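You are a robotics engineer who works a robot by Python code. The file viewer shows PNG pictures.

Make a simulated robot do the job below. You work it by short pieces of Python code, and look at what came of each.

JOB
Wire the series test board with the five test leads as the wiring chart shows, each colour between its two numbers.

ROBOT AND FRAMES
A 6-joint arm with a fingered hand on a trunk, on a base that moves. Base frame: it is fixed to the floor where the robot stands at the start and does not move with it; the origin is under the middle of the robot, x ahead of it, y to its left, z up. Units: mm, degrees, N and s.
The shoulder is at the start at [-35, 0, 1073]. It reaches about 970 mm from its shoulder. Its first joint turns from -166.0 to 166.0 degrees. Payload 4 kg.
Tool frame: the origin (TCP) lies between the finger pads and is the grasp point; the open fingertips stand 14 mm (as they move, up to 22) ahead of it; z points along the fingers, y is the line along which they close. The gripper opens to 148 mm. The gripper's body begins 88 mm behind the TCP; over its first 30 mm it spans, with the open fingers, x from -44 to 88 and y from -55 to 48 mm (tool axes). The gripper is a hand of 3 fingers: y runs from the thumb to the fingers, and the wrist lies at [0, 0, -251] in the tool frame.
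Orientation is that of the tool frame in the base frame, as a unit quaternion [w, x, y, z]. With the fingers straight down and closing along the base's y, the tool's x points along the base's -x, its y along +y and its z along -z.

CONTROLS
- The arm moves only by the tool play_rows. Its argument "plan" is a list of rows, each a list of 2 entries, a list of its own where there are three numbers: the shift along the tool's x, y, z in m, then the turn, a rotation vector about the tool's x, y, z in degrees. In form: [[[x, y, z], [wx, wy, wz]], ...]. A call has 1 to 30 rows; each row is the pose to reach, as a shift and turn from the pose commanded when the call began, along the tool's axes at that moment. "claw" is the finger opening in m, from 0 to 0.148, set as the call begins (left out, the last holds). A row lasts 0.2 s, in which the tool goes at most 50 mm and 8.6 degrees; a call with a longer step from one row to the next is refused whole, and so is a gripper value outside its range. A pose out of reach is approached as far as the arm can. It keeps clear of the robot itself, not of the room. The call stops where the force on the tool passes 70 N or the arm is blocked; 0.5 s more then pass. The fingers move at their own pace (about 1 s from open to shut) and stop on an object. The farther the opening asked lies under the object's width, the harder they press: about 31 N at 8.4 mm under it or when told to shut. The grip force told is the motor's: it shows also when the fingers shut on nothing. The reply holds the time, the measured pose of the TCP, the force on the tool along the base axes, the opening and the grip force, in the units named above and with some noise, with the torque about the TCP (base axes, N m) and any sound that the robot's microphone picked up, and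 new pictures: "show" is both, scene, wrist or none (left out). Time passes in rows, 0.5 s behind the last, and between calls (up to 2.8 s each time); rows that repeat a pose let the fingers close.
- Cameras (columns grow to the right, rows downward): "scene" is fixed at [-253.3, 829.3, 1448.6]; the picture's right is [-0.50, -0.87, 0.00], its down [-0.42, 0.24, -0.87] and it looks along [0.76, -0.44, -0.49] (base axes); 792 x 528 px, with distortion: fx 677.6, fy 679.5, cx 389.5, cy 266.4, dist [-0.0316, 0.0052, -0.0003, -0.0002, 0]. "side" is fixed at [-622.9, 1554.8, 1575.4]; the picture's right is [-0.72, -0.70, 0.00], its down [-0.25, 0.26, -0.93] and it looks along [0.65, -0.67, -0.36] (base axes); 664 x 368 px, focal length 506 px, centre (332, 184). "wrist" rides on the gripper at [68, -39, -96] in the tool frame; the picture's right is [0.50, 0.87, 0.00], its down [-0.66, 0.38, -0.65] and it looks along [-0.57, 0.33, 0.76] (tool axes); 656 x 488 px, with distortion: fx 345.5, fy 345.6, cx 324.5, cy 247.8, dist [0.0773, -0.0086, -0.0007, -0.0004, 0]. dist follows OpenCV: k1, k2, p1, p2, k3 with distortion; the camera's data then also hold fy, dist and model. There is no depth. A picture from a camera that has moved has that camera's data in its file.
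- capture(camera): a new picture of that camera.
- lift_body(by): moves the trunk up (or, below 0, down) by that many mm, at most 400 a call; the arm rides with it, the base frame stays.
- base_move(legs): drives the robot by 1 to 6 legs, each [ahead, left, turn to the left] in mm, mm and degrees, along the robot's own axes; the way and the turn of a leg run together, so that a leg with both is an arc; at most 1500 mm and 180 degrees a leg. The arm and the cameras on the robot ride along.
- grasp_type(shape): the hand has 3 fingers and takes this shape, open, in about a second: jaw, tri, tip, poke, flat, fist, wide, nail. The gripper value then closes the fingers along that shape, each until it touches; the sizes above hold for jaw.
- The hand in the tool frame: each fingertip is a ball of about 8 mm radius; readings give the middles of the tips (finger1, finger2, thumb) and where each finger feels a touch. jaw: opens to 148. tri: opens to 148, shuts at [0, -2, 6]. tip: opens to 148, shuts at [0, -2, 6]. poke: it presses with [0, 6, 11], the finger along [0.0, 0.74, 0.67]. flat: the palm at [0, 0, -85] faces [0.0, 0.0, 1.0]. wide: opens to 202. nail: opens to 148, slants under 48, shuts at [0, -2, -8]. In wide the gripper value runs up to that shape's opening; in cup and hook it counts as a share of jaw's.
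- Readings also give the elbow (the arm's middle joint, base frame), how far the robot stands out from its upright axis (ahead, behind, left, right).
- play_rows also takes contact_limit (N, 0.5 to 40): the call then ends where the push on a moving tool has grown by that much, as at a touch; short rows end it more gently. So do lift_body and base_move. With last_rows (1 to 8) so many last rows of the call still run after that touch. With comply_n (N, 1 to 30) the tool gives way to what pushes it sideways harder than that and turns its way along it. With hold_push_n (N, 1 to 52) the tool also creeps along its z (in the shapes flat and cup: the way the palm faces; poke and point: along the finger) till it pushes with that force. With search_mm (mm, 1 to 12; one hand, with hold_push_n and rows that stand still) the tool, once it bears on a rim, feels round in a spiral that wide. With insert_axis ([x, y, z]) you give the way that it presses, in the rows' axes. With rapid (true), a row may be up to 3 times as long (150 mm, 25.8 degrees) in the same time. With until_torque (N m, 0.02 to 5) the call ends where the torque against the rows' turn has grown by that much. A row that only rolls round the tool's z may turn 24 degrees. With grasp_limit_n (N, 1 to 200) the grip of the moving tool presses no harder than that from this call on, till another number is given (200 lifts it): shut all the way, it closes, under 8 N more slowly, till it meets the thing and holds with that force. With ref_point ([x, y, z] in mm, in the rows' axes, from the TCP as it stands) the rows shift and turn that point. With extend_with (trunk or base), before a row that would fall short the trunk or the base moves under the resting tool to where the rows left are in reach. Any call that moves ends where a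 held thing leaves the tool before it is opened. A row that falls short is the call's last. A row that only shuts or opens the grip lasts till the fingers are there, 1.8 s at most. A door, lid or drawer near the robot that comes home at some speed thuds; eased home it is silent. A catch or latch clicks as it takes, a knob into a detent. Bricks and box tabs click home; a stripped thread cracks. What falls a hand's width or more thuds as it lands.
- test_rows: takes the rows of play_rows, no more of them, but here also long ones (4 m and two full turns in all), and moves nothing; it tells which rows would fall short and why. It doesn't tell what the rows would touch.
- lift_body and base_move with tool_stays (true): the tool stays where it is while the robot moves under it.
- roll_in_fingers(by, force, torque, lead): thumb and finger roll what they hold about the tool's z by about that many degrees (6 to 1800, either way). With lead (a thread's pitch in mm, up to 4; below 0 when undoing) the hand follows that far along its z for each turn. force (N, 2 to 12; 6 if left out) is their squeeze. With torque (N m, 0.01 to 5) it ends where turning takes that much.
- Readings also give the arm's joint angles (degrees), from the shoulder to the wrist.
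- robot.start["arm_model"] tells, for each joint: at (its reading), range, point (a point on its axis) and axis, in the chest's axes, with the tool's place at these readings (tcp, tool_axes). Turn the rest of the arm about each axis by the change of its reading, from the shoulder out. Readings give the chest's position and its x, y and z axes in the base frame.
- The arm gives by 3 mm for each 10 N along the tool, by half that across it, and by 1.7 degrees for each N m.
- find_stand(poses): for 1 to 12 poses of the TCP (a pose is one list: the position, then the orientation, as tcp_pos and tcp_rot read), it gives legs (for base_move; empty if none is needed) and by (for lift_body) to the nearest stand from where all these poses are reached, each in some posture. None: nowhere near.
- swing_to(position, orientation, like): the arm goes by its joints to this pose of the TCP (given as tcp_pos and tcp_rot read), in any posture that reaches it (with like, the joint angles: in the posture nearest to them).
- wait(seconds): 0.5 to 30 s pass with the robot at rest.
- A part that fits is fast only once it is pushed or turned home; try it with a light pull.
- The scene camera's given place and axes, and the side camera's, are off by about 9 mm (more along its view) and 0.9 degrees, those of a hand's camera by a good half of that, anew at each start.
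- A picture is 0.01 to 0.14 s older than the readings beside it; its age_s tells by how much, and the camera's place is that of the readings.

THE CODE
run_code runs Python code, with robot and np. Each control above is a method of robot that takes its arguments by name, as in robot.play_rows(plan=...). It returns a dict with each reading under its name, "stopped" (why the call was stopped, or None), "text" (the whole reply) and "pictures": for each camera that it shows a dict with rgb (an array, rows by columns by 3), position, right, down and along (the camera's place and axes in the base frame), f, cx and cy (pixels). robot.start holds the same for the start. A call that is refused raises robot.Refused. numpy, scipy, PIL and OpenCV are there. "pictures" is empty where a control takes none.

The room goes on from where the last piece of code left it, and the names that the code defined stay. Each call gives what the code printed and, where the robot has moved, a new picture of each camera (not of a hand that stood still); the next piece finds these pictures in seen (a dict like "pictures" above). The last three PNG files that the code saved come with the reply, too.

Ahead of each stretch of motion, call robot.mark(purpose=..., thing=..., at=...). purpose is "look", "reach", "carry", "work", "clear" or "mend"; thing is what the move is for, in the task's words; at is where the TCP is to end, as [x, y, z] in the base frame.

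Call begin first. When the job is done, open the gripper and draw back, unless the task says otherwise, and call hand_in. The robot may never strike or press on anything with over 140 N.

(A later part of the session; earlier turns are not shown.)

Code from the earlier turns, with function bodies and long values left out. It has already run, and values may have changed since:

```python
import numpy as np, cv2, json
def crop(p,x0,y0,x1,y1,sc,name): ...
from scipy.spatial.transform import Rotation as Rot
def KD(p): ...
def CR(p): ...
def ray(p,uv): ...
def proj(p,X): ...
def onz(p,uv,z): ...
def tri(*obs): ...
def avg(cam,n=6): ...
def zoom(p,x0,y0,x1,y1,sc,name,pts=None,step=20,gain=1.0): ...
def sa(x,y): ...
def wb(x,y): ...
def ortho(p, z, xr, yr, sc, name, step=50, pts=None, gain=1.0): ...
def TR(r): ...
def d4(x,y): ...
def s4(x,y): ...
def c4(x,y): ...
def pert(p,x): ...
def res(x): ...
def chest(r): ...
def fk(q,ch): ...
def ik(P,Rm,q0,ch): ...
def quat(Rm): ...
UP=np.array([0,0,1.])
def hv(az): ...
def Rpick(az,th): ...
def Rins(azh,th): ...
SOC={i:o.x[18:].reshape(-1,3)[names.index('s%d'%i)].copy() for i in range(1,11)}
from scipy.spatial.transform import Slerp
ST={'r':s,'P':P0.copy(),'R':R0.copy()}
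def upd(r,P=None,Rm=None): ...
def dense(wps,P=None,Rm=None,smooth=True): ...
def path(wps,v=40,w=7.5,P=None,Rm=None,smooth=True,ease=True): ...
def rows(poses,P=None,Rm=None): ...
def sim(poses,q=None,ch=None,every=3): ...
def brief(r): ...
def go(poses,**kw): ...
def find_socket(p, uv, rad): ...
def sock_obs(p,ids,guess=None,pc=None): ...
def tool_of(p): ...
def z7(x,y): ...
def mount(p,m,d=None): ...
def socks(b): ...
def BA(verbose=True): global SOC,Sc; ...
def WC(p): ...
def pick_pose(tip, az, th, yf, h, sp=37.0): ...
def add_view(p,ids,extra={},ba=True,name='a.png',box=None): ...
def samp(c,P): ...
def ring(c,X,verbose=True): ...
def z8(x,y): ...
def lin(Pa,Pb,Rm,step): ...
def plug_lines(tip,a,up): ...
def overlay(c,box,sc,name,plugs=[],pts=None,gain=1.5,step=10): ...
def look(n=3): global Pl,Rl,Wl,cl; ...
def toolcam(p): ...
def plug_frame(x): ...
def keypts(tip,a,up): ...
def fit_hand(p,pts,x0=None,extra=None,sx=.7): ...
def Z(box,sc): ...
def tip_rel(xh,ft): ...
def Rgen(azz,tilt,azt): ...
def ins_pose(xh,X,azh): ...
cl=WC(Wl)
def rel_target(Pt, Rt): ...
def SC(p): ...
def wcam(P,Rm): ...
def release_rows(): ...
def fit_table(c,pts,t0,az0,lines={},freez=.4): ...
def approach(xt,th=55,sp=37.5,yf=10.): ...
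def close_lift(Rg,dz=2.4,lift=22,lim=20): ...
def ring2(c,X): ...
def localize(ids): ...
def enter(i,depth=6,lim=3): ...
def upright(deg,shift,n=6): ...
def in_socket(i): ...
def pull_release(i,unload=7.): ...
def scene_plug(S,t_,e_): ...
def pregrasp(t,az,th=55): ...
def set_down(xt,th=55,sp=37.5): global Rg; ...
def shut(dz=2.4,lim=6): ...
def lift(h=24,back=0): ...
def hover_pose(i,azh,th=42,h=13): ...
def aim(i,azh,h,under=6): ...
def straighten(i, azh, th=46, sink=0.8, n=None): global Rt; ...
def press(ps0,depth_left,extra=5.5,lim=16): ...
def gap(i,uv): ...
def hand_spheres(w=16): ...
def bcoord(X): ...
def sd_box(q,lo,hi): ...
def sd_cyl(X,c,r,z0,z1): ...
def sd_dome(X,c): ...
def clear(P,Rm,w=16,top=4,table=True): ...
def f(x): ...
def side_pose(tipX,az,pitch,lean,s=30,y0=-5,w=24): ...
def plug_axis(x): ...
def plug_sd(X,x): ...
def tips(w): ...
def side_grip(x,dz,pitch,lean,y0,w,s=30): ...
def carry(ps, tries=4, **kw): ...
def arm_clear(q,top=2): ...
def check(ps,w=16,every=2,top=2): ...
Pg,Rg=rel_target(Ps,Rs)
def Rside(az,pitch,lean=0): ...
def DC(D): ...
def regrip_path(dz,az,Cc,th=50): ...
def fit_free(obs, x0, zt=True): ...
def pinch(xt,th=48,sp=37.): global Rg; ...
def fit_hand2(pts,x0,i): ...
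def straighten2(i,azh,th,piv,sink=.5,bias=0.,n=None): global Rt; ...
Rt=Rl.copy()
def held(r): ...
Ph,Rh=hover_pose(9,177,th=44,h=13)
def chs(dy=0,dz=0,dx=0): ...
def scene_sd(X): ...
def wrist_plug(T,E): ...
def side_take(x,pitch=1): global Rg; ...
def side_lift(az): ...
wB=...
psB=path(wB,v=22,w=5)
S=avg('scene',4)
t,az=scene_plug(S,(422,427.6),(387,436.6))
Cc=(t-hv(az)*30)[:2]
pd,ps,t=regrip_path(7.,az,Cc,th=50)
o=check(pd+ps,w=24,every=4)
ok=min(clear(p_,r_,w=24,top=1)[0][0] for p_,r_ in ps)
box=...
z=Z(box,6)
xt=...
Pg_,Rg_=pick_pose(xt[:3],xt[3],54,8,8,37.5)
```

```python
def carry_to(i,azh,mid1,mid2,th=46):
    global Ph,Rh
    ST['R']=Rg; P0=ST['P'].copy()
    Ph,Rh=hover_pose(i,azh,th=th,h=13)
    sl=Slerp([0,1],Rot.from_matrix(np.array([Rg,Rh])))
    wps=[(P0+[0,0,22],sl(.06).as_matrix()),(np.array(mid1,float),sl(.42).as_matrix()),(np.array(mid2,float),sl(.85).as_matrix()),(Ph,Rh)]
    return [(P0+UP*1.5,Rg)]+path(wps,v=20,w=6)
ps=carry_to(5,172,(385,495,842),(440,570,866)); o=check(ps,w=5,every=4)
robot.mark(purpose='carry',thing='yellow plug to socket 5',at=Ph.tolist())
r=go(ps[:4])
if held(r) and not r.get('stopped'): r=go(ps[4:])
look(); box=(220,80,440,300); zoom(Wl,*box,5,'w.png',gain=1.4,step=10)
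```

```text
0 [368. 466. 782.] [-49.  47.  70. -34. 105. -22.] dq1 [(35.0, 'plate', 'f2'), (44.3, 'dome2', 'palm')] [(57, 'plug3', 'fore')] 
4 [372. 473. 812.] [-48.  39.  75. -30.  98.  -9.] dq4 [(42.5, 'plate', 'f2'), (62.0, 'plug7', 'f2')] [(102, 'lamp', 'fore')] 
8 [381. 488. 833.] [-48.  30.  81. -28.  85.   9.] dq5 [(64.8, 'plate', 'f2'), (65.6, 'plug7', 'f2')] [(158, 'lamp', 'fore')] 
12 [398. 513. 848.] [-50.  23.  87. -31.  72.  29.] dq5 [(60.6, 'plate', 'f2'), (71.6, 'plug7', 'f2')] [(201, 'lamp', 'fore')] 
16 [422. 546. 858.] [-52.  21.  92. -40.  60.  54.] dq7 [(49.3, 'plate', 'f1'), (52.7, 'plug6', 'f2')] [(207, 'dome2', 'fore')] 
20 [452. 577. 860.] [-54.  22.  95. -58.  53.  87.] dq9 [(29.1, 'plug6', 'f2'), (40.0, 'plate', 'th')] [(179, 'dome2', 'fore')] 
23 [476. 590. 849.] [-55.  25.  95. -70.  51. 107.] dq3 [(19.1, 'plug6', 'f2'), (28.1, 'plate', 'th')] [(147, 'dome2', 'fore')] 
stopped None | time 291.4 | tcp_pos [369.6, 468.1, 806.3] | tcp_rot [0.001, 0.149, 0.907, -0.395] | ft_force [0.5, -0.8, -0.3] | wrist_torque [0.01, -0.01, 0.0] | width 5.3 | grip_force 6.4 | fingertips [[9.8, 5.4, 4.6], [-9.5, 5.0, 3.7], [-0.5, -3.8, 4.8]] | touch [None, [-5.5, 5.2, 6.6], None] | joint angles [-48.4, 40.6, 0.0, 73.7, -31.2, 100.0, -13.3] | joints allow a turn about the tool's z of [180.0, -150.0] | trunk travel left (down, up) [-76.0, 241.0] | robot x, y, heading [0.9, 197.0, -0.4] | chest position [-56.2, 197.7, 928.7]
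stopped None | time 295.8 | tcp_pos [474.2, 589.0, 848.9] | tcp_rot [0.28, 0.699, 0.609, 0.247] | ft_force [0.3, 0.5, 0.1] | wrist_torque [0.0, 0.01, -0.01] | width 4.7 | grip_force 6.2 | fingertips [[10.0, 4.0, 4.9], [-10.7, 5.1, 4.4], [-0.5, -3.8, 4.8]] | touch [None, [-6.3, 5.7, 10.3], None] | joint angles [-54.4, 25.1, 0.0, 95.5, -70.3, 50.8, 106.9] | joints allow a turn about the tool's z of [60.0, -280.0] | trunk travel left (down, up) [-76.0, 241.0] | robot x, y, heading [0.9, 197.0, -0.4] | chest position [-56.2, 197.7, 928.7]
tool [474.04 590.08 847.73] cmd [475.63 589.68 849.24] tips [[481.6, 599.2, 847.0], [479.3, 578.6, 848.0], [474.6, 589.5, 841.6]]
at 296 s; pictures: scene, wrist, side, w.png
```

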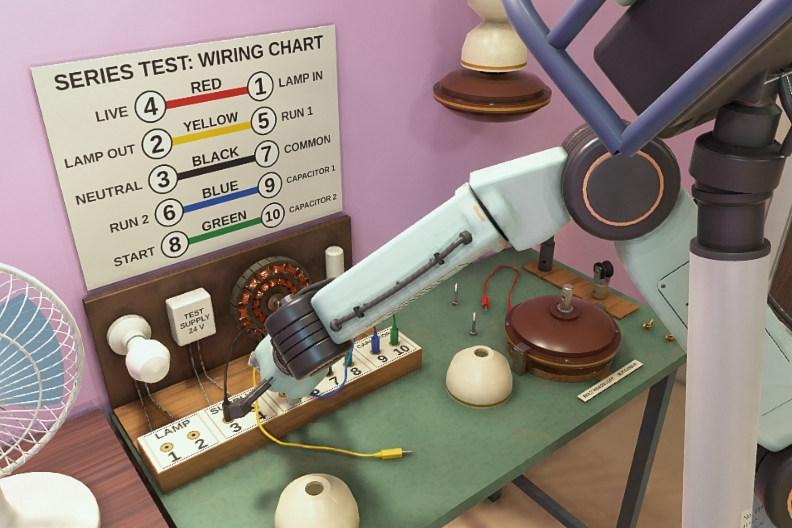

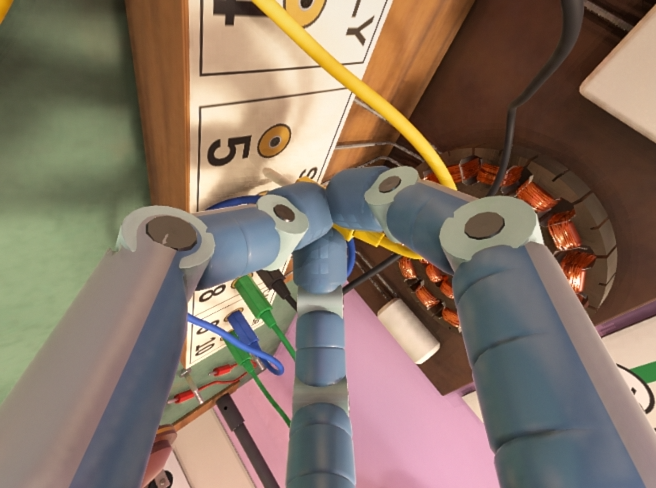

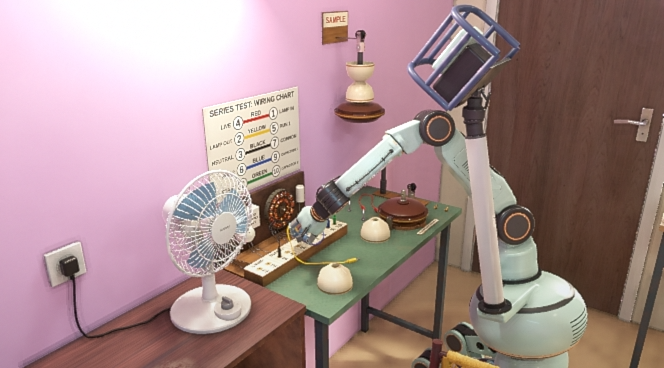

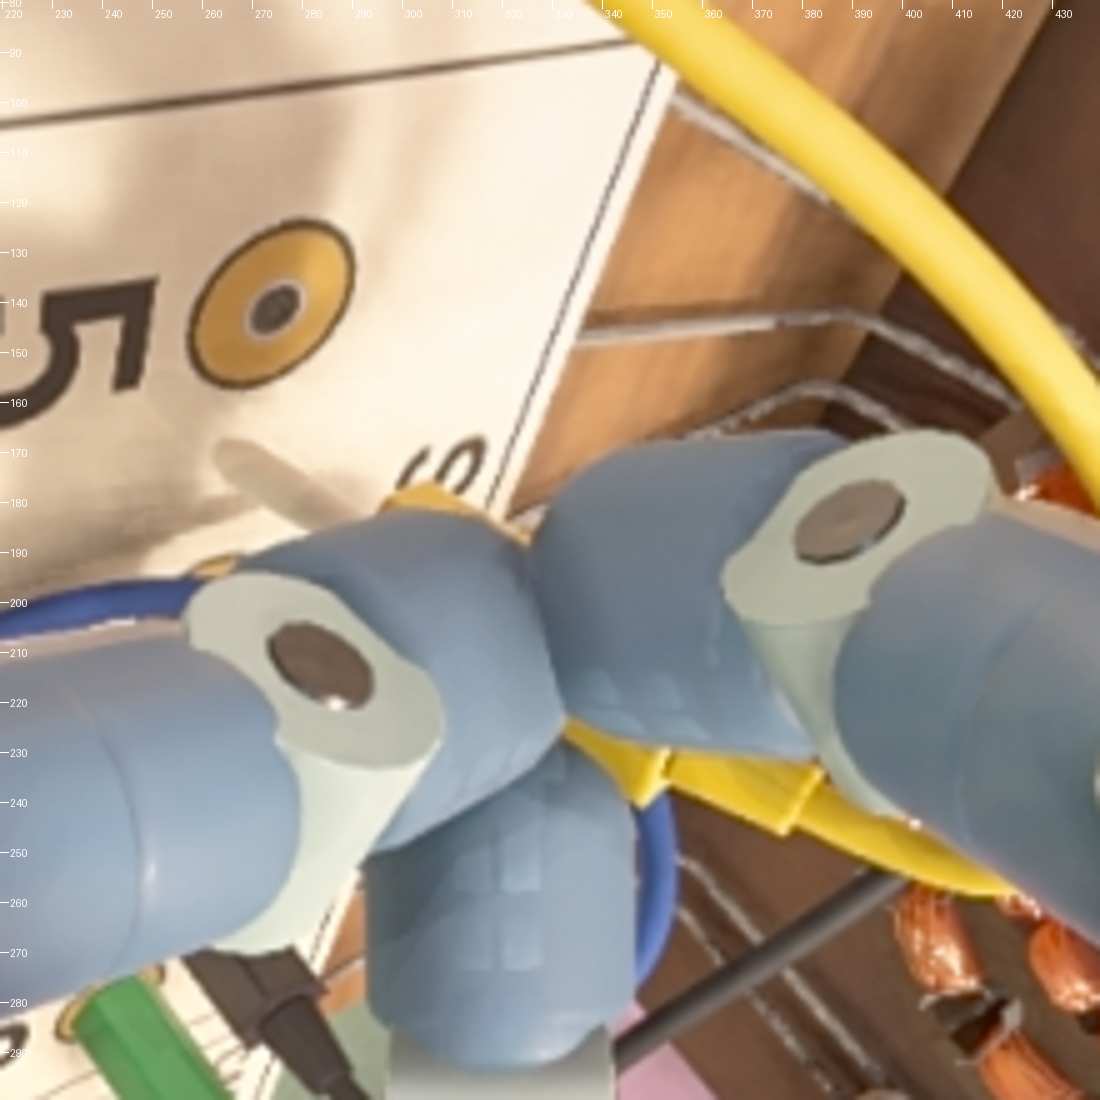

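```python
z=Z(box,5)
xh=fit_hand(Wl,dict(T=z(234,458),F2=z(432,484),E=z(803,800),Bm=z(643,803),B0=z(657,765)),x0=np.array([0,8,11,28,8,0.]))
tip_rel(xh,ST['r']['fingertips'])
Pl,Rl=localize([5,4]); tip,a,up=plug_frame(xh); print(Pl+Rl@tip-SOC[5],Rl@a)
overlay(toolcam(Wl),box,5,'w.png',plugs=[plug_frame(xh)])
def aim2(i,azh,h,left=6,th=45):
    R0=Rins(azh,th); tip,a,up=plug_frame(xh); aw=R0@a; ax=np.cross(aw,-UP); an=np.degrees(np.arcsin(np.linalg.norm(ax)))
    Rm=Rot.from_rotvec(ax/np.linalg.norm(ax)*np.radians(max(an-left,0))).as_matrix()@R0
    return SOC[i]+UP*h-Rm@tip,Rm
for azh in(160,166,172):
    Pa,Ra=aim2(5,azh,-4.5); print(azh,clear(Pa,Ra,w=4,top=3),ik(Pa,Ra,np.array(ST['r']['joint angles']),chest(ST['r']))[0].round())
```

```text
x [-1.13  8.41 12.02 26.79  8.59 -1.09] sd [0.48 0.36 0.81 1.2  0.71 2.37] tip [ -6.51 -23.37  28.06] res [ 0.2  0.1 -0.5 -1.   0.1  0.7 -0.1  0.1  0.5 -0.1 -1.2  2.9 -0.1]
behind tip 36.9 lat -11.3 up 8.1 dist 13.9
behind tip 35.0 lat 9.4 up 8.5 dist 12.6
behind tip 28.5 lat -2.0 up 11.9 dist 12.1
5 d [-1.39  0.04] r 8.41 n 72; 4 d [-1.31 -0.53] r 8.50 n 21; 
shift [ 0.15  0.9   1.13 -0.   -0.01  0.01  8.53] sd [0.38 0.34 0.45]
[-12.62  -3.5   11.35] [-0.34 -0.1  -0.93]
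160 [(7.2, 'plate', 'th'), (20.0, 'plug6', 'f2'), (40.4, 'plug3', 'f1')] [-58.  33.   0.  94. -85.  64. 134.]
166 [(7.4, 'plate', 'th'), (18.8, 'plug6', 'f2'), (42.9, 'plug3', 'f1')] [-57.  31.   0.  99. -90.  59. 135.]
172 [(7.9, 'plate', 'th'), (17.7, 'plug6', 'f2'), (45.8, 'plug3', 'f1')] [-56.  28.   0. 104. -96.  55. 137.]
at 296 s; pictures: w.png
```

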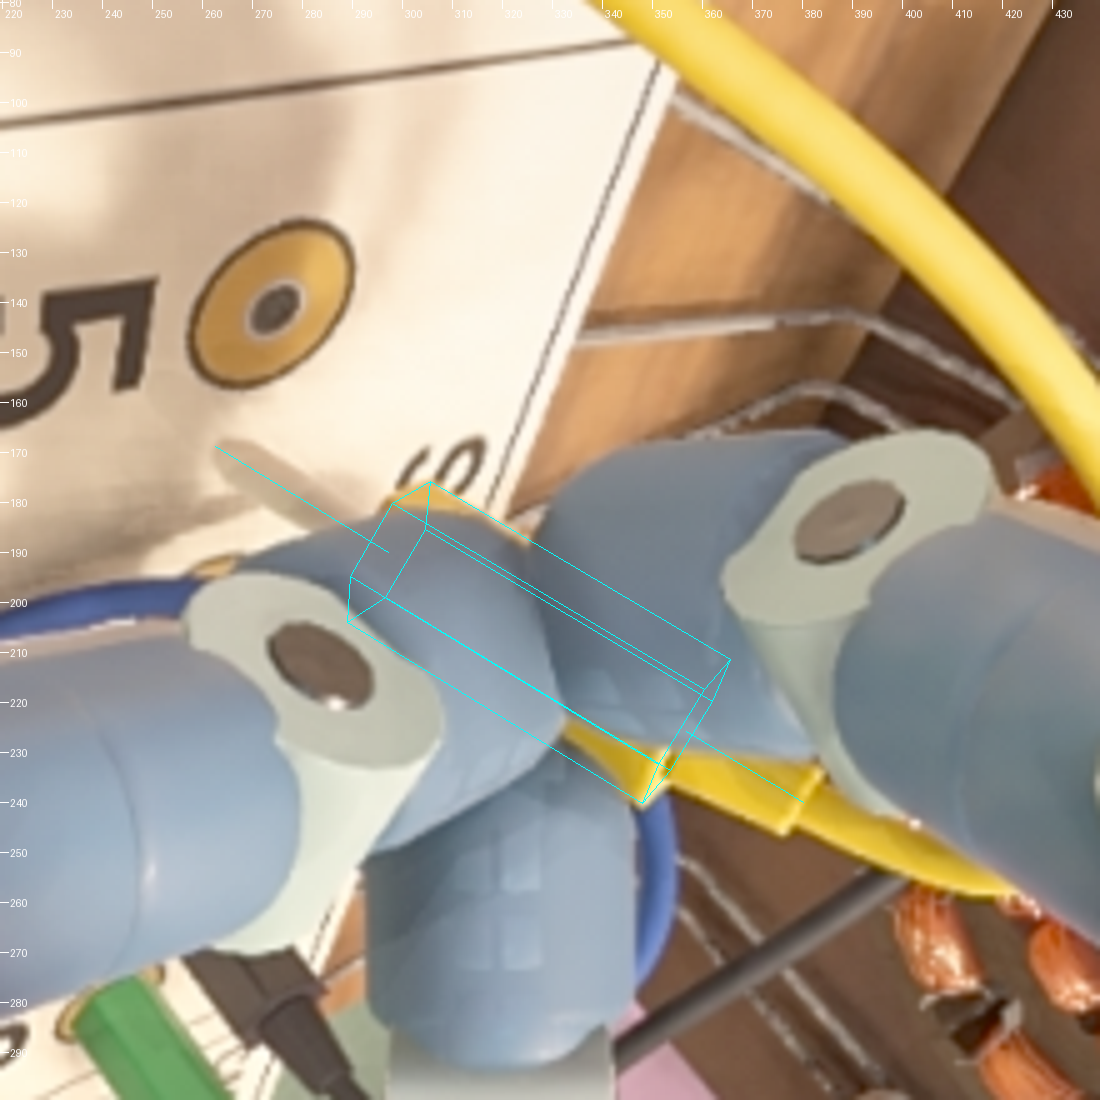

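```python
def fing_con(ft):
    def ex(K):
        a=(K['T']-K['E']); a/=np.linalg.norm(a); ds=[np.linalg.norm(np.cross(np.array(t)-K['E'],a)) for t in ft[:2]]
        return [(np.mean(ds)-11.9)/.6]
    return ex
pts5=dict(T=z(234,458),F2=z(432,484),E=z(803,800),Bm=z(643,803),B0=z(657,765))
xh=fit_hand(Wl,pts5,x0=xh,extra=fing_con(ST['r']['fingertips'])); tip_rel(xh,ST['r']['fingertips'])
ST['P'],ST['R']=Pl.copy(),Rl
Pa,Ra=aim2(5,172,4.5,left=6.5)
ps=path([(Pa,Ra)],v=4,w=2.5); print(len(ps))
r=go(ps)
look(); zoom(Wl,*box,5,'w.png',gain=1.2,step=10)
```

```text
x [-0.6   8.01 11.1  27.84  9.16 -0.69] sd [0.38 0.28 0.62 1.   0.61 2.31] tip [ -6.33 -23.41  27.7 ] res [ 0.   0.2 -0.7 -1.1  0.5  1.  -0.2  0.4  0.2 -0.4 -0.4  3.1 -0.1  1.2]
behind tip 37.0 lat -10.7 up 7.2 dist 12.9
behind tip 34.9 lat 10.0 up 7.4 dist 12.4
behind tip 28.6 lat -1.4 up 11.1 dist 11.2
8
stopped None | time 297.9 | tcp_pos [478.8, 591.1, 840.4] | tcp_rot [0.324, 0.679, 0.561, 0.347] | ft_force [-0.9, -0.6, 0.1] | wrist_torque [0.01, -0.05, -0.01] | width 4.7 | grip_force 5.8 | fingertips [[10.0, 4.0, 4.9], [-9.9, 5.0, 4.5], [-0.5, -3.8, 4.8]] | touch [None, [-6.2, 5.1, 10.5], None] | joint angles [-55.7, 26.8, 0.0, 103.5, -93.7, 53.4, 134.1] | joints allow a turn about the tool's z of [30.0, -300.0] | trunk travel left (down, up) [-76.0, 241.0] | robot x, y, heading [0.9, 197.0, -0.4] | chest position [-56.2, 197.6, 928.7]
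tool [478.01 590.81 840.9 ] cmd [478.94 591.7  840.89] tips [[485.5, 599.8, 842.6], [483.2, 580.0, 841.5], [479.9, 590.7, 835.1]]
at 298 s; pictures: scene, wrist, side, w.png
```

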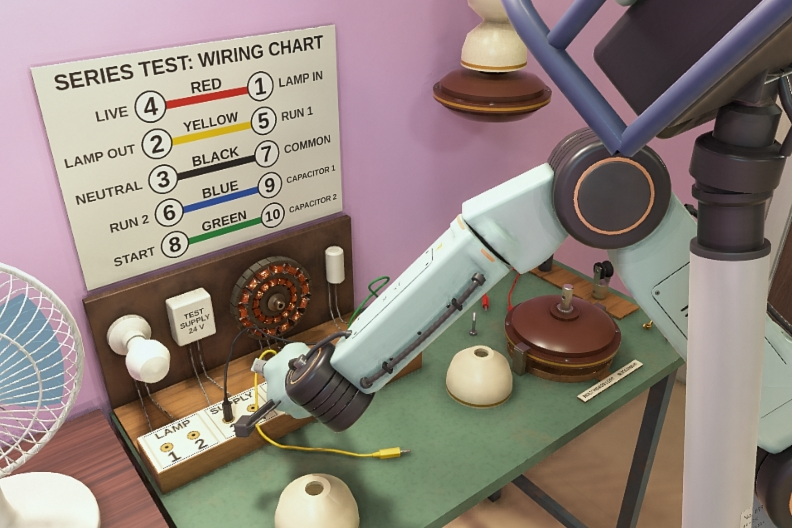

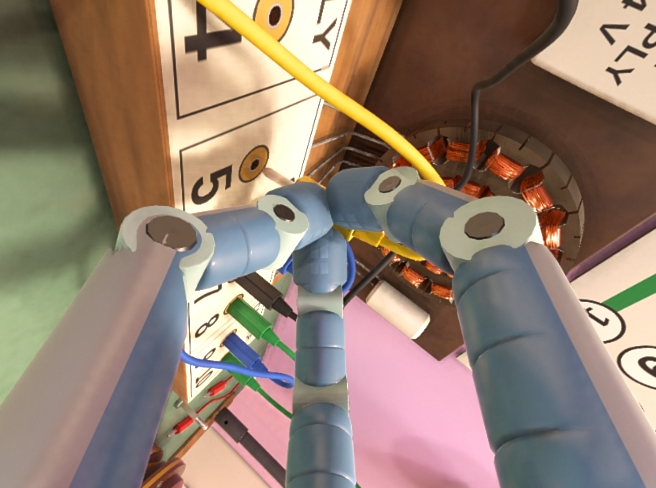

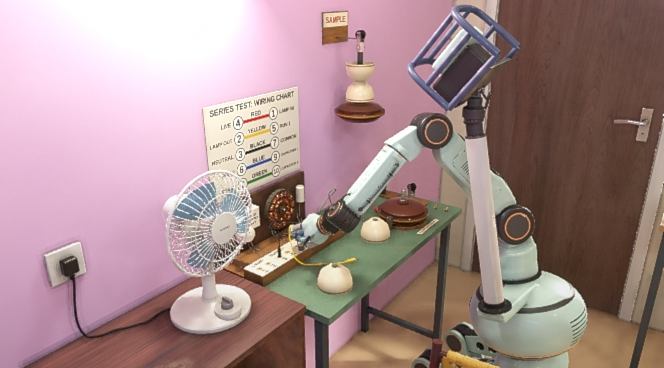

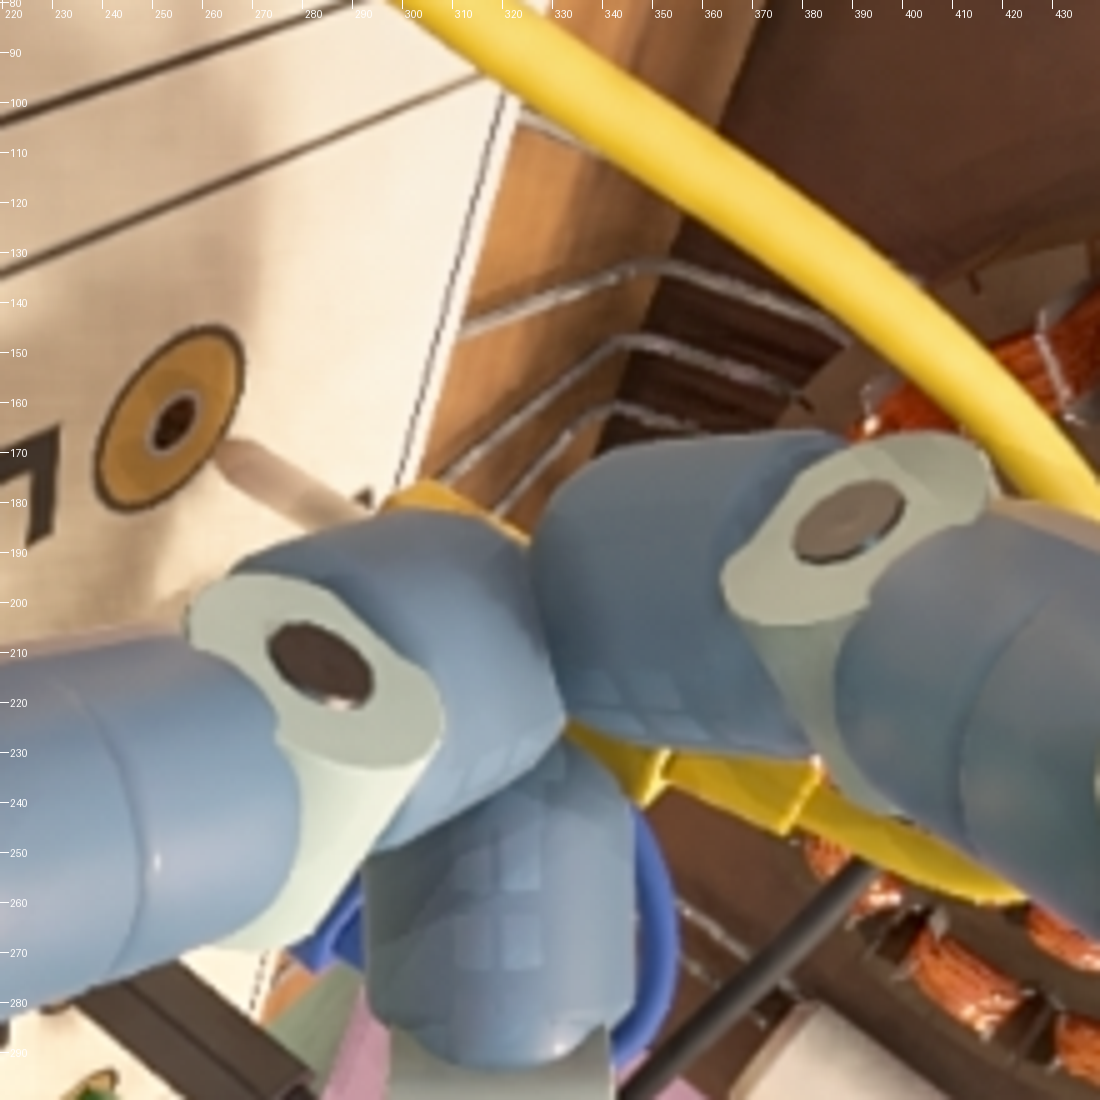

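```python
Pl,Rl=localize([5,4]); tip,a,up=plug_frame(xh); print(Pl+Rl@tip-SOC[5],Rl@a)
ST['P'],ST['R']=Pl.copy(),Rl
robot.mark(purpose='work',thing='yellow plug into socket 5',at=(Pl-UP*21).tolist())
r=enter(5,depth=5.5,lim=2.5)
look(); zoom(Wl,*box,5,'w.png',gain=1.2,step=10)
```

```text
5 d [-0.71 -1.56] r 8.56 n 70; 4 d [-1.03 -2.68] r 8.53 n 23; 
shift [-0.75  2.93  1.48  0.17  0.02 -0.14  8.64] sd [0.58 0.52 0.52]
[-1.8   1.99  5.74] [-0.1  -0.04 -0.99]
stopped stopped in row 7: the force on the tool changed by as much as was asked; the commanded pose now lies on the row's line, as far along as the tool got | time 299.8 | tcp_pos [481.7, 588.4, 834.7] | tcp_rot [0.323, 0.678, 0.561, 0.347] | ft_force [-0.5, -0.3, 0.8] | wrist_torque [-0.02, -0.01, 0.0] | width 4.5 | grip_force 6.1 | fingertips [[9.0, 5.2, 4.7], [-9.9, 5.0, 4.5], [-0.5, -3.8, 4.8]] | touch [None, [-5.9, 6.9, 10.2], None] | joint angles [-55.3, 27.2, 0.0, 103.9, -94.6, 53.2, 135.1] | joints allow a turn about the tool's z of [30.0, -300.0] | trunk travel left (down, up) [-76.0, 241.0] | robot x, y, heading [0.9, 197.0, -0.4] | chest position [-56.2, 197.6, 928.7] | stopped in row 7 the force on the tool changed by as much as was asked; the commanded pose now lies on the row's line, as far along as the tool got
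tool [479.8  589.94 835.  ] cmd [481.7 588.4 834.7] tips [[487.7, 597.7, 837.7], [484.9, 579.2, 835.6], [481.7, 589.8, 829.2]]
at 300 s; pictures: scene, wrist, side, w.png
```

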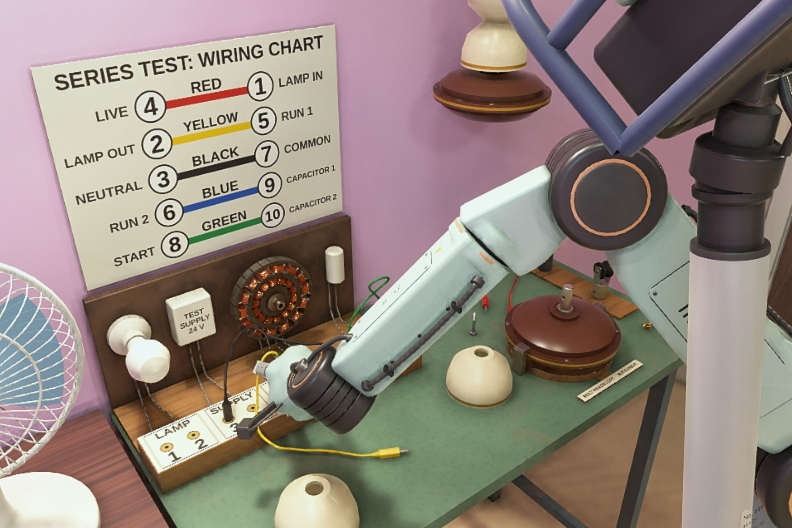

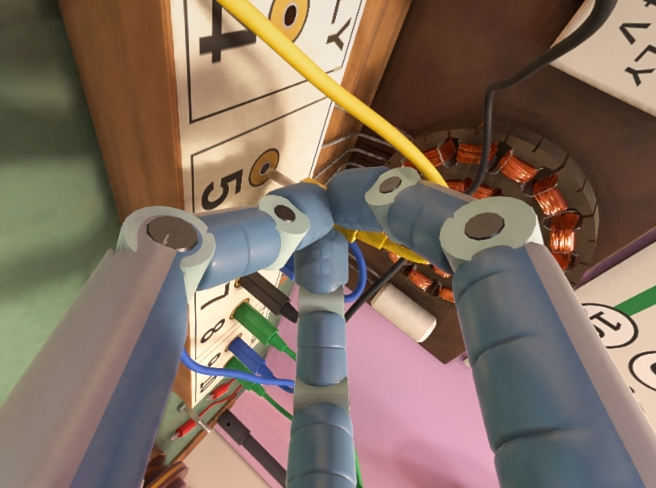

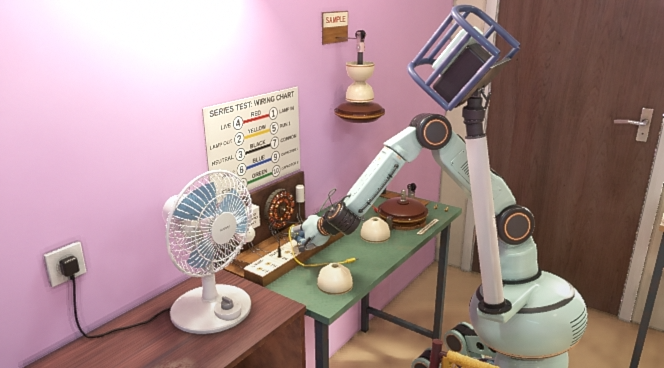

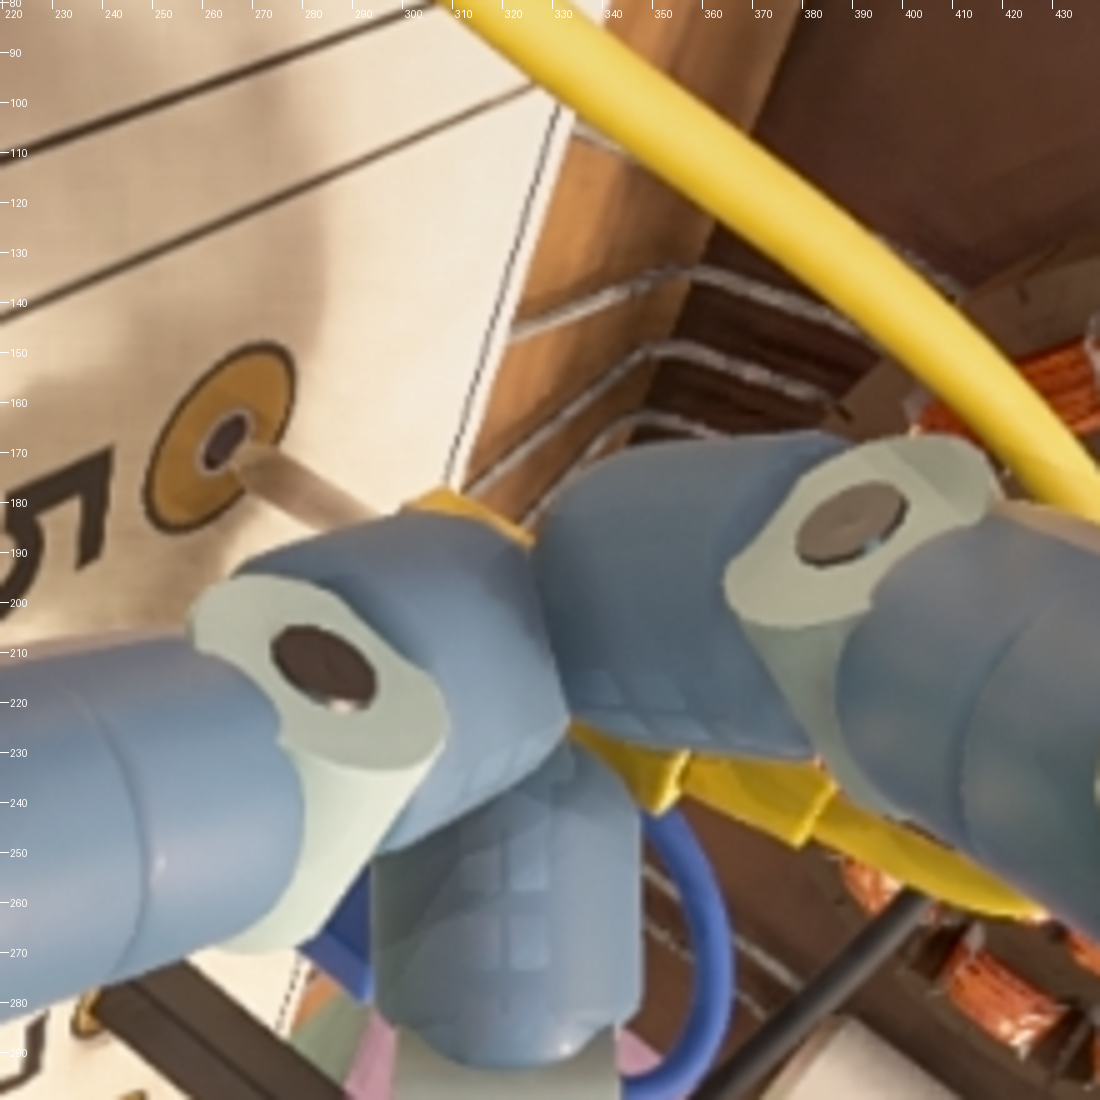

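```python
Pl,Rl=localize([5]); c5=wcam(Pl,Rl)
Tt=onz(c5,z(254,465),SOC[5][2]+1.9); print(Tt-SOC[5],Pl)
print(proj(c5,SOC[5]),z(226,441))
def on_plate(K): return [((Pl+Rl@K['T'])[2]-SOC[5][2]-1.9)/.3]
xh=fit_hand(Wl,dict(T=z(254,465),F2=z(450,488),E=z(818,812),Bm=z(662,810),B0=z(676,772)),x0=xh,extra=on_plate)
tip,a,up=plug_frame(xh); print(Pl+Rl@tip-SOC[5]); tip_rel(xh,ST['r']['fingertips'])
```

```text
5 d [-0.44  0.12] r 8.55 n 65; 
shift [ 0.36 -0.09  0.08  0.03 -0.01  0.    8.54] sd [0.63 0.51 0.5 ]
[ 2.26 -1.67  1.9 ] [480.16 589.87 835.06]
[263.92 167.75] [264.7 167.7]
x [-0.86  9.84 11.63 26.99  8.21 -0.49] sd [0.44 0.34 0.72 1.2  0.71 2.37] tip [ -6.01 -21.91  27.8 ] res [-0.1 -0.5 -0.  -0.   0.9 -0.1 -0.7  0.5  0.4  0.2 -0.8  2.7 -0.1 -0.6]
[ 2.26 -1.77 -0.08]
behind tip 36.4 lat -10.0 up 8.2 dist 12.9
behind tip 33.6 lat 8.7 up 8.6 dist 12.3
behind tip 27.1 lat -1.8 up 12.3 dist 12.4
at 300 s; pictures: none, as the robot has not moved
```

```python
ST['P'],ST['R']=Pl.copy(),Rl
P0=Pl.copy(); sh=np.array([-2.1,1.6,0])
robot.mark(purpose='mend',thing='yellow pin over the hole of socket 5',at=(P0+sh-UP*5).tolist())
r=go([(P0+UP*1.3+sh*.3,Rl),(P0+UP*1.5+sh,Rl)]+lin(P0+UP*1.5+sh,P0+sh-UP*5.5,Rl,1.0),contact_limit=2.8)
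look(); zoom(Wl,*box,5,'w.png',gain=1.2,step=10)
```

```text
stopped None | time 301.9 | tcp_pos [478.2, 589.8, 830.8] | tcp_rot [0.324, 0.678, 0.561, 0.347] | ft_force [-0.8, -0.6, 1.7] | wrist_torque [0.02, 0.0, 0.02] | width 3.8 | grip_force 6.3 | fingertips [[10.0, 5.4, 5.9], [-10.1, 6.3, 4.8], [-0.8, -2.7, 3.6]] | touch [None, [-4.5, 5.7, 9.8], None] | joint angles [-55.5, 27.7, 0.0, 104.0, -94.9, 53.3, 135.8] | joints allow a turn about the tool's z of [30.0, -300.0] | trunk travel left (down, up) [-76.0, 241.0] | robot x, y, heading [0.9, 197.0, -0.4] | chest position [-56.3, 197.5, 928.7]
tool [477.73 589.44 831.73] cmd [478.06 591.47 829.56] tips [[486.8, 598.1, 834.0], [483.8, 578.2, 833.2], [479.2, 588.9, 827.4]]
at 302 s; pictures: scene, wrist, side, w.png
```

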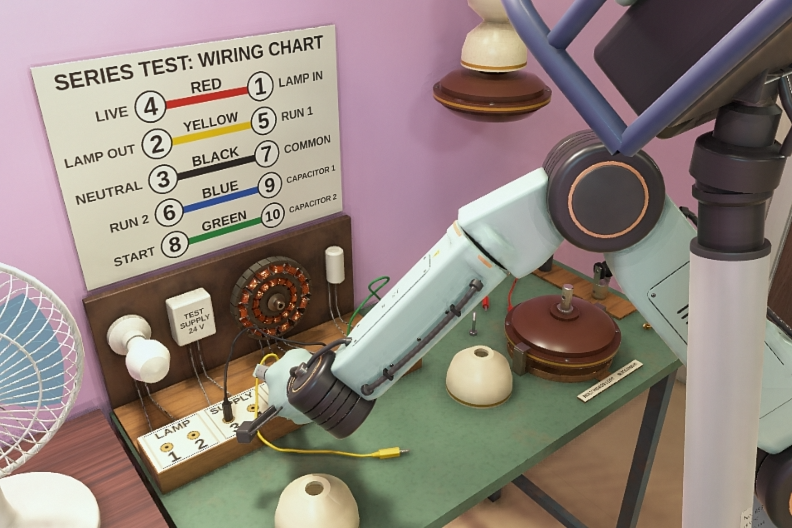

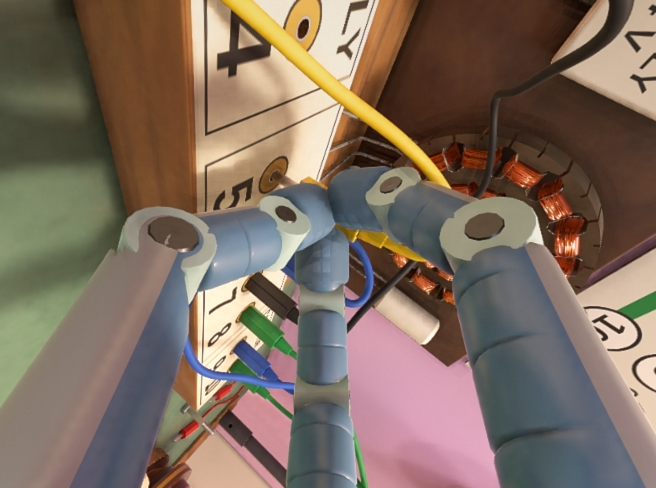

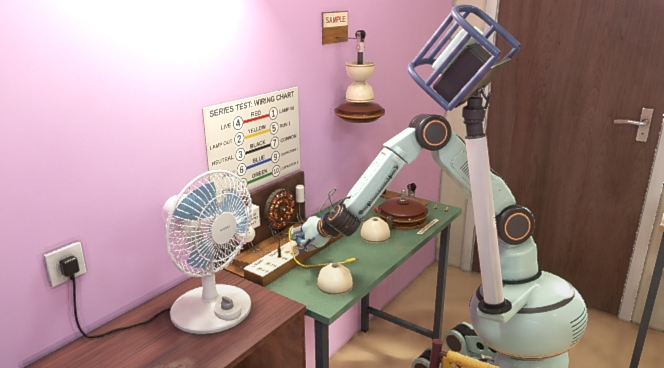

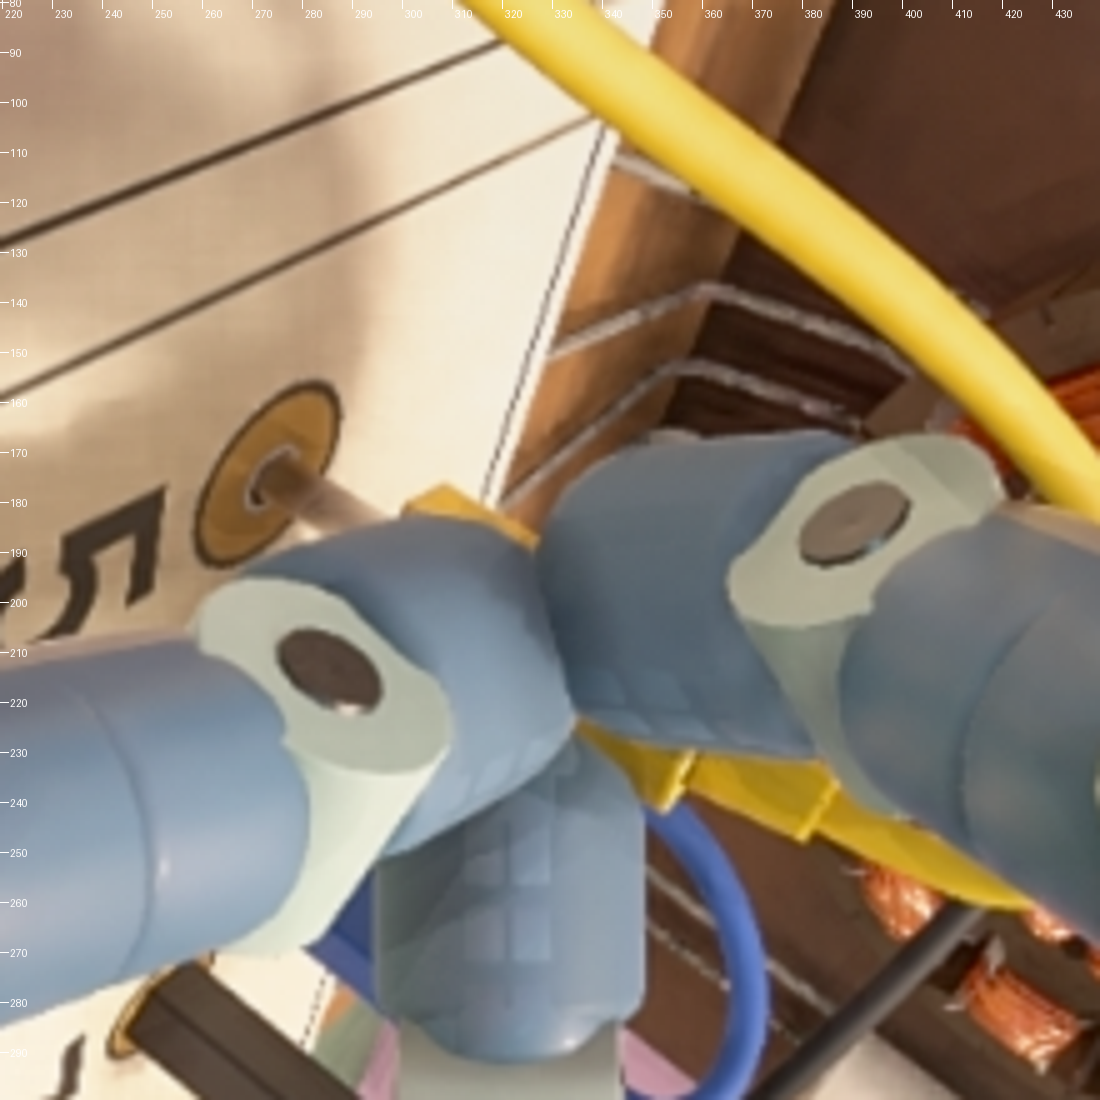

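```python
Pl,Rl=localize([5])
xh=fit_hand(Wl,dict(F2=z(445,484),E=z(822,810),Bm=z(667,808),B0=z(682,770)),x0=xh,extra=in_socket(5))
tip,a,up=plug_frame(xh); d=Pl+Rl@tip-SOC[5]; print(d,Rl@a); tip_rel(xh,ST['r']['fingertips'])
ST['P'],ST['R']=Pl.copy(),Rl
robot.mark(purpose='work',thing='yellow plug into socket 5',at=(Pl-UP*12).tolist())
ps=straighten2(5,172,44,xh[:3],sink=1.2,bias=-.3); print(clear(ps[-1][0]-UP*12,Rt,w=5))
r=go(ps)
look(); zoom(Wl,*box,5,'w.png',gain=1.2,step=10)
```

```text
5 d [ 0.13 -2.36] r 8.60 n 63; 
shift [ 0.55  1.74 -0.37  0.03  0.01  0.02  8.54] sd [0.69 0.56 0.52]
x [-0.78  9.95 11.94 24.7   7.63 -0.48] sd [0.42 0.32 0.69 1.36 0.82 2.39] tip [ -5.56 -22.47  26.85] res [ 0.9  0.5  0.4 -1.  -1.3  0.1  0.1  0.4 -0.7  2.5 -0.1 -0.2  0.6]
[-0.65  0.23 -3.73] [-0.15 -0.01 -0.99]
behind tip 35.8 lat -11.0 up 7.3 dist 13.2
behind tip 34.4 lat 9.1 up 8.1 dist 12.2
behind tip 28.1 lat -1.1 up 12.9 dist 12.9
shift [-4.59 -0.46 -1.2 ] turn 12.183362274944349
[(-0.4, 'plate', 'th'), (16.1, 'plug6', 'f2'), (37.2, 'plug3', 'f1'), (42.8, 'base', 'f1')]
stopped stopped in row 5: the held thing left the tool; the commanded pose is now the measured one | time 303.2 | tcp_pos [476.3, 588.9, 830.4] | tcp_rot [0.309, 0.687, 0.587, 0.297] | ft_force [0.1, -0.4, -0.1] | wrist_torque [-0.01, -0.07, 0.01] | width 3.5 | grip_force 6.0 | fingertips [[10.0, 5.4, 5.9], [-9.4, 5.0, 5.1], [-0.8, -2.7, 3.6]] | touch [None, [-5.4, 6.2, 8.5], None] | joint angles [-55.1, 27.1, 0.0, 100.4, -84.3, 51.3, 123.1] | joints allow a turn about the tool's z of [50.0, -290.0] | trunk travel left (down, up) [-76.0, 241.0] | robot x, y, heading [0.9, 197.0, -0.4] | chest position [-56.2, 197.6, 928.7] | stopped in row 5 the held thing left the tool; the commanded pose is now the measured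 one
tool [475.27 589.71 831.1 ] cmd [476.3 588.9 830.4] tips [[484.5, 598.5, 832.0], [481.0, 579.4, 831.3], [476.2, 589.0, 826.7]]
at 303 s; pictures: scene, wrist, side, w.png
```

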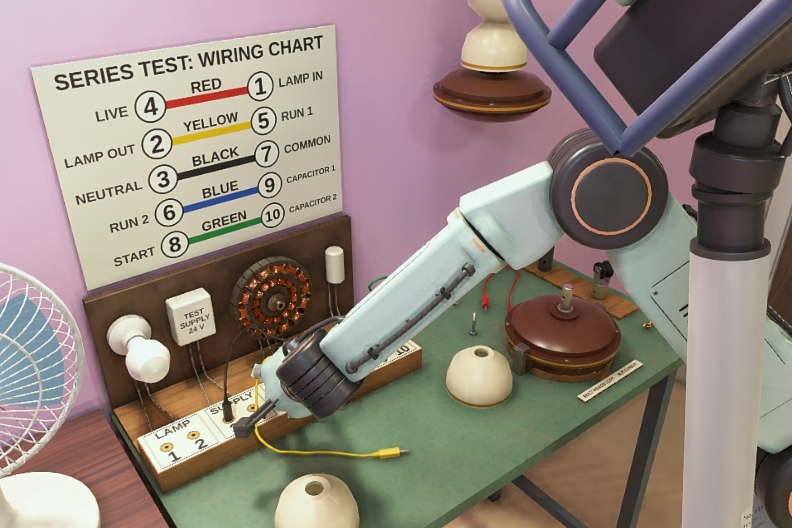

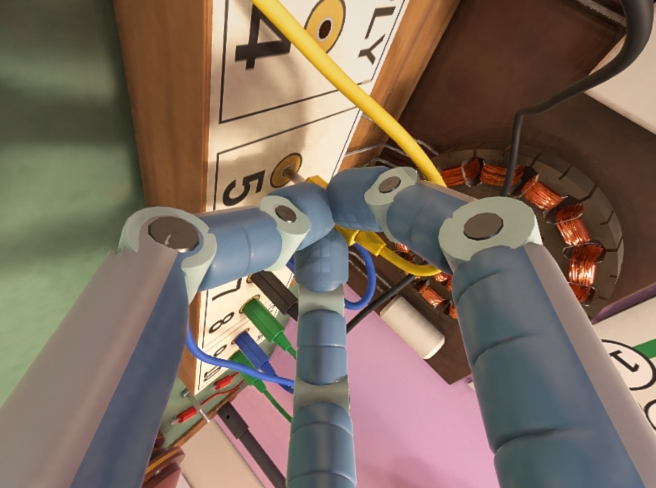

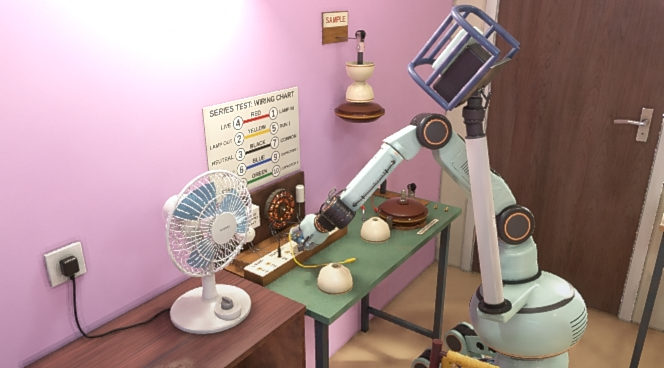

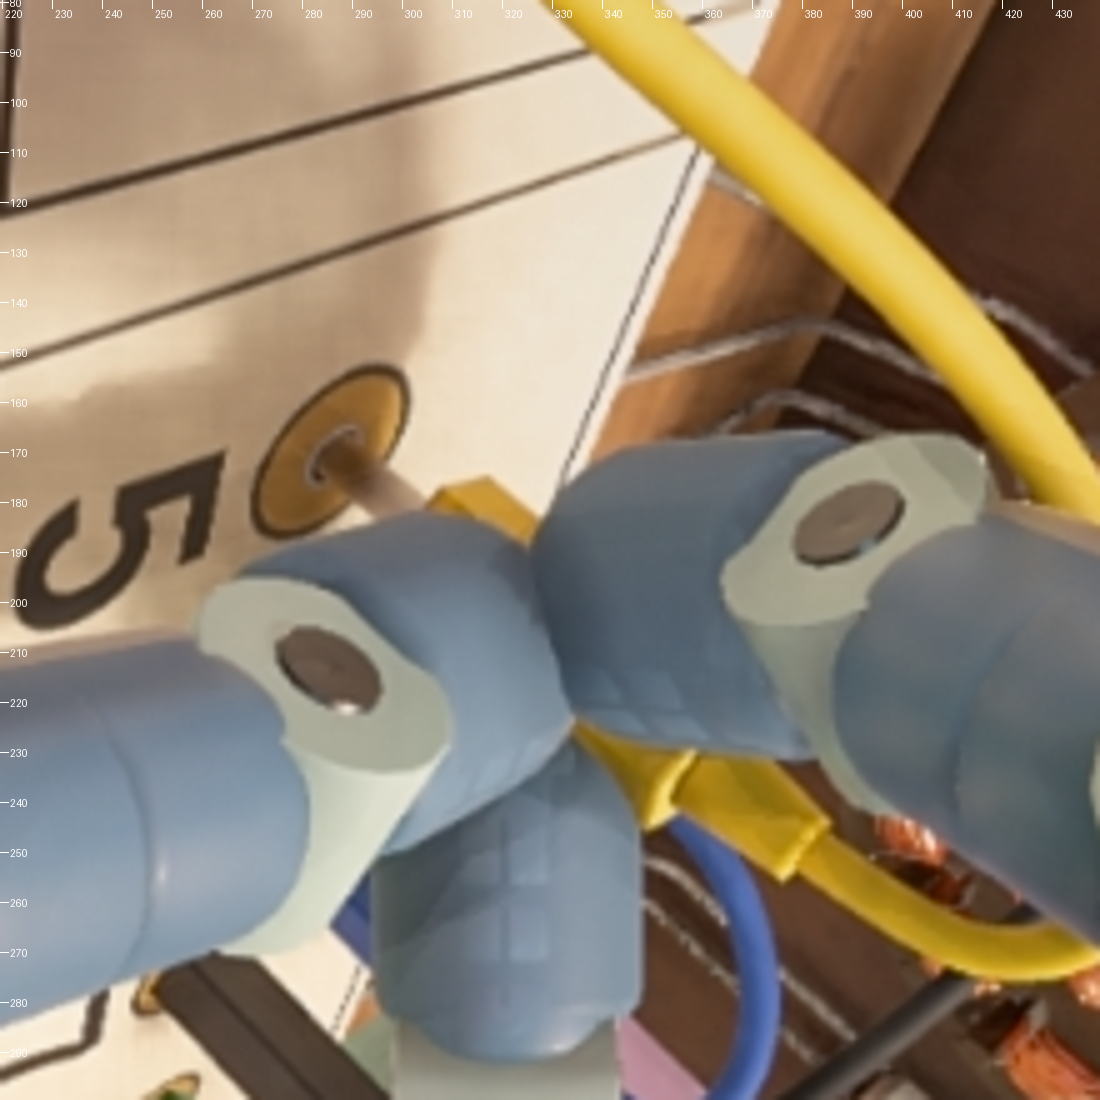

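```python
Pl,Rl=localize([5])
xh=fit_hand(Wl,dict(F1=z(443,487),F2=z(490,476),E=z(808,850),Bm=z(648,828),B0=z(655,783)),x0=np.array([0,9,10,38,4,0.]),extra=in_socket(5))
tip,a,up=plug_frame(xh); d=Pl+Rl@tip-SOC[5]; print(d,Rl@a); tip_rel(xh,ST['r']['fingertips'])
ST['P'],ST['R']=Pl.copy(),Rl
ps=straighten2(5,172,45,xh[:3],sink=.8,bias=0,n=2)
r=press(ps,16.4+d[2]-.8,extra=7,lim=15)
look(); zoom(Wl,*box,5,'w.png',gain=1.2,step=10)
```

```text
5 d [-0.93 -1.49] r 8.54 n 67; 
shift [ 0.98  1.36 -0.02  0.02  0.01  0.02  8.54] sd [0.68 0.56 0.54]
x [ 0.11  9.54  9.24 38.49  4.98 -2.45] sd [0.42 0.29 0.69 1.25 0.78 1.85] tip [ -3.02 -18.53  31.56] res [-0.1  0.8  0.4  0.3 -0.5 -0.4 -1.  -0.8  0.8  0.4  0.6  1.7 -0.3  0.1  0.7]
[-0.06  0.12 -4.5 ] [-0.02 -0.04 -1.  ]
behind tip 35.7 lat -10.2 up 4.8 dist 11.2
behind tip 34.2 lat 9.1 up 6.5 dist 11.2
behind tip 29.9 lat -0.1 up 12.0 dist 12.0
shift [-0.75 -1.51 -0.8 ] turn 6.11916671597116
stopped None | time 307.6 | tcp_pos [476.0, 589.6, 817.6] | tcp_rot [0.29, 0.696, 0.604, 0.257] | ft_force [1.2, 0.3, 10.8] | wrist_torque [-0.02, -0.2, 0.0] | width 2.6 | grip_force 19.7 | fingertips [[8.6, 6.0, 5.3], [-9.2, 5.8, 5.1], [0.1, 0.4, 2.9]] | touch [[4.3, 5.8, 8.9], [-5.0, 7.0, 9.2], None] | joint angles [-54.0, 28.0, 0.0, 97.4, -76.3, 49.7, 114.4] | joints allow a turn about the tool's z of [50.0, -280.0] | trunk travel left (down, up) [-76.0, 241.0] | robot x, y, heading [0.9, 197.0, -0.4] | chest position [-56.7, 197.2, 928.7] | heard snap
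tool [473.96 590.85 818.9 ] cmd [476.  589.6 817.6] tips [[483.1, 598.3, 819.5], [480.3, 580.7, 819.4], [476.3, 590.6, 817.2]]
at 308 s; pictures: scene, wrist, side, w.png
```

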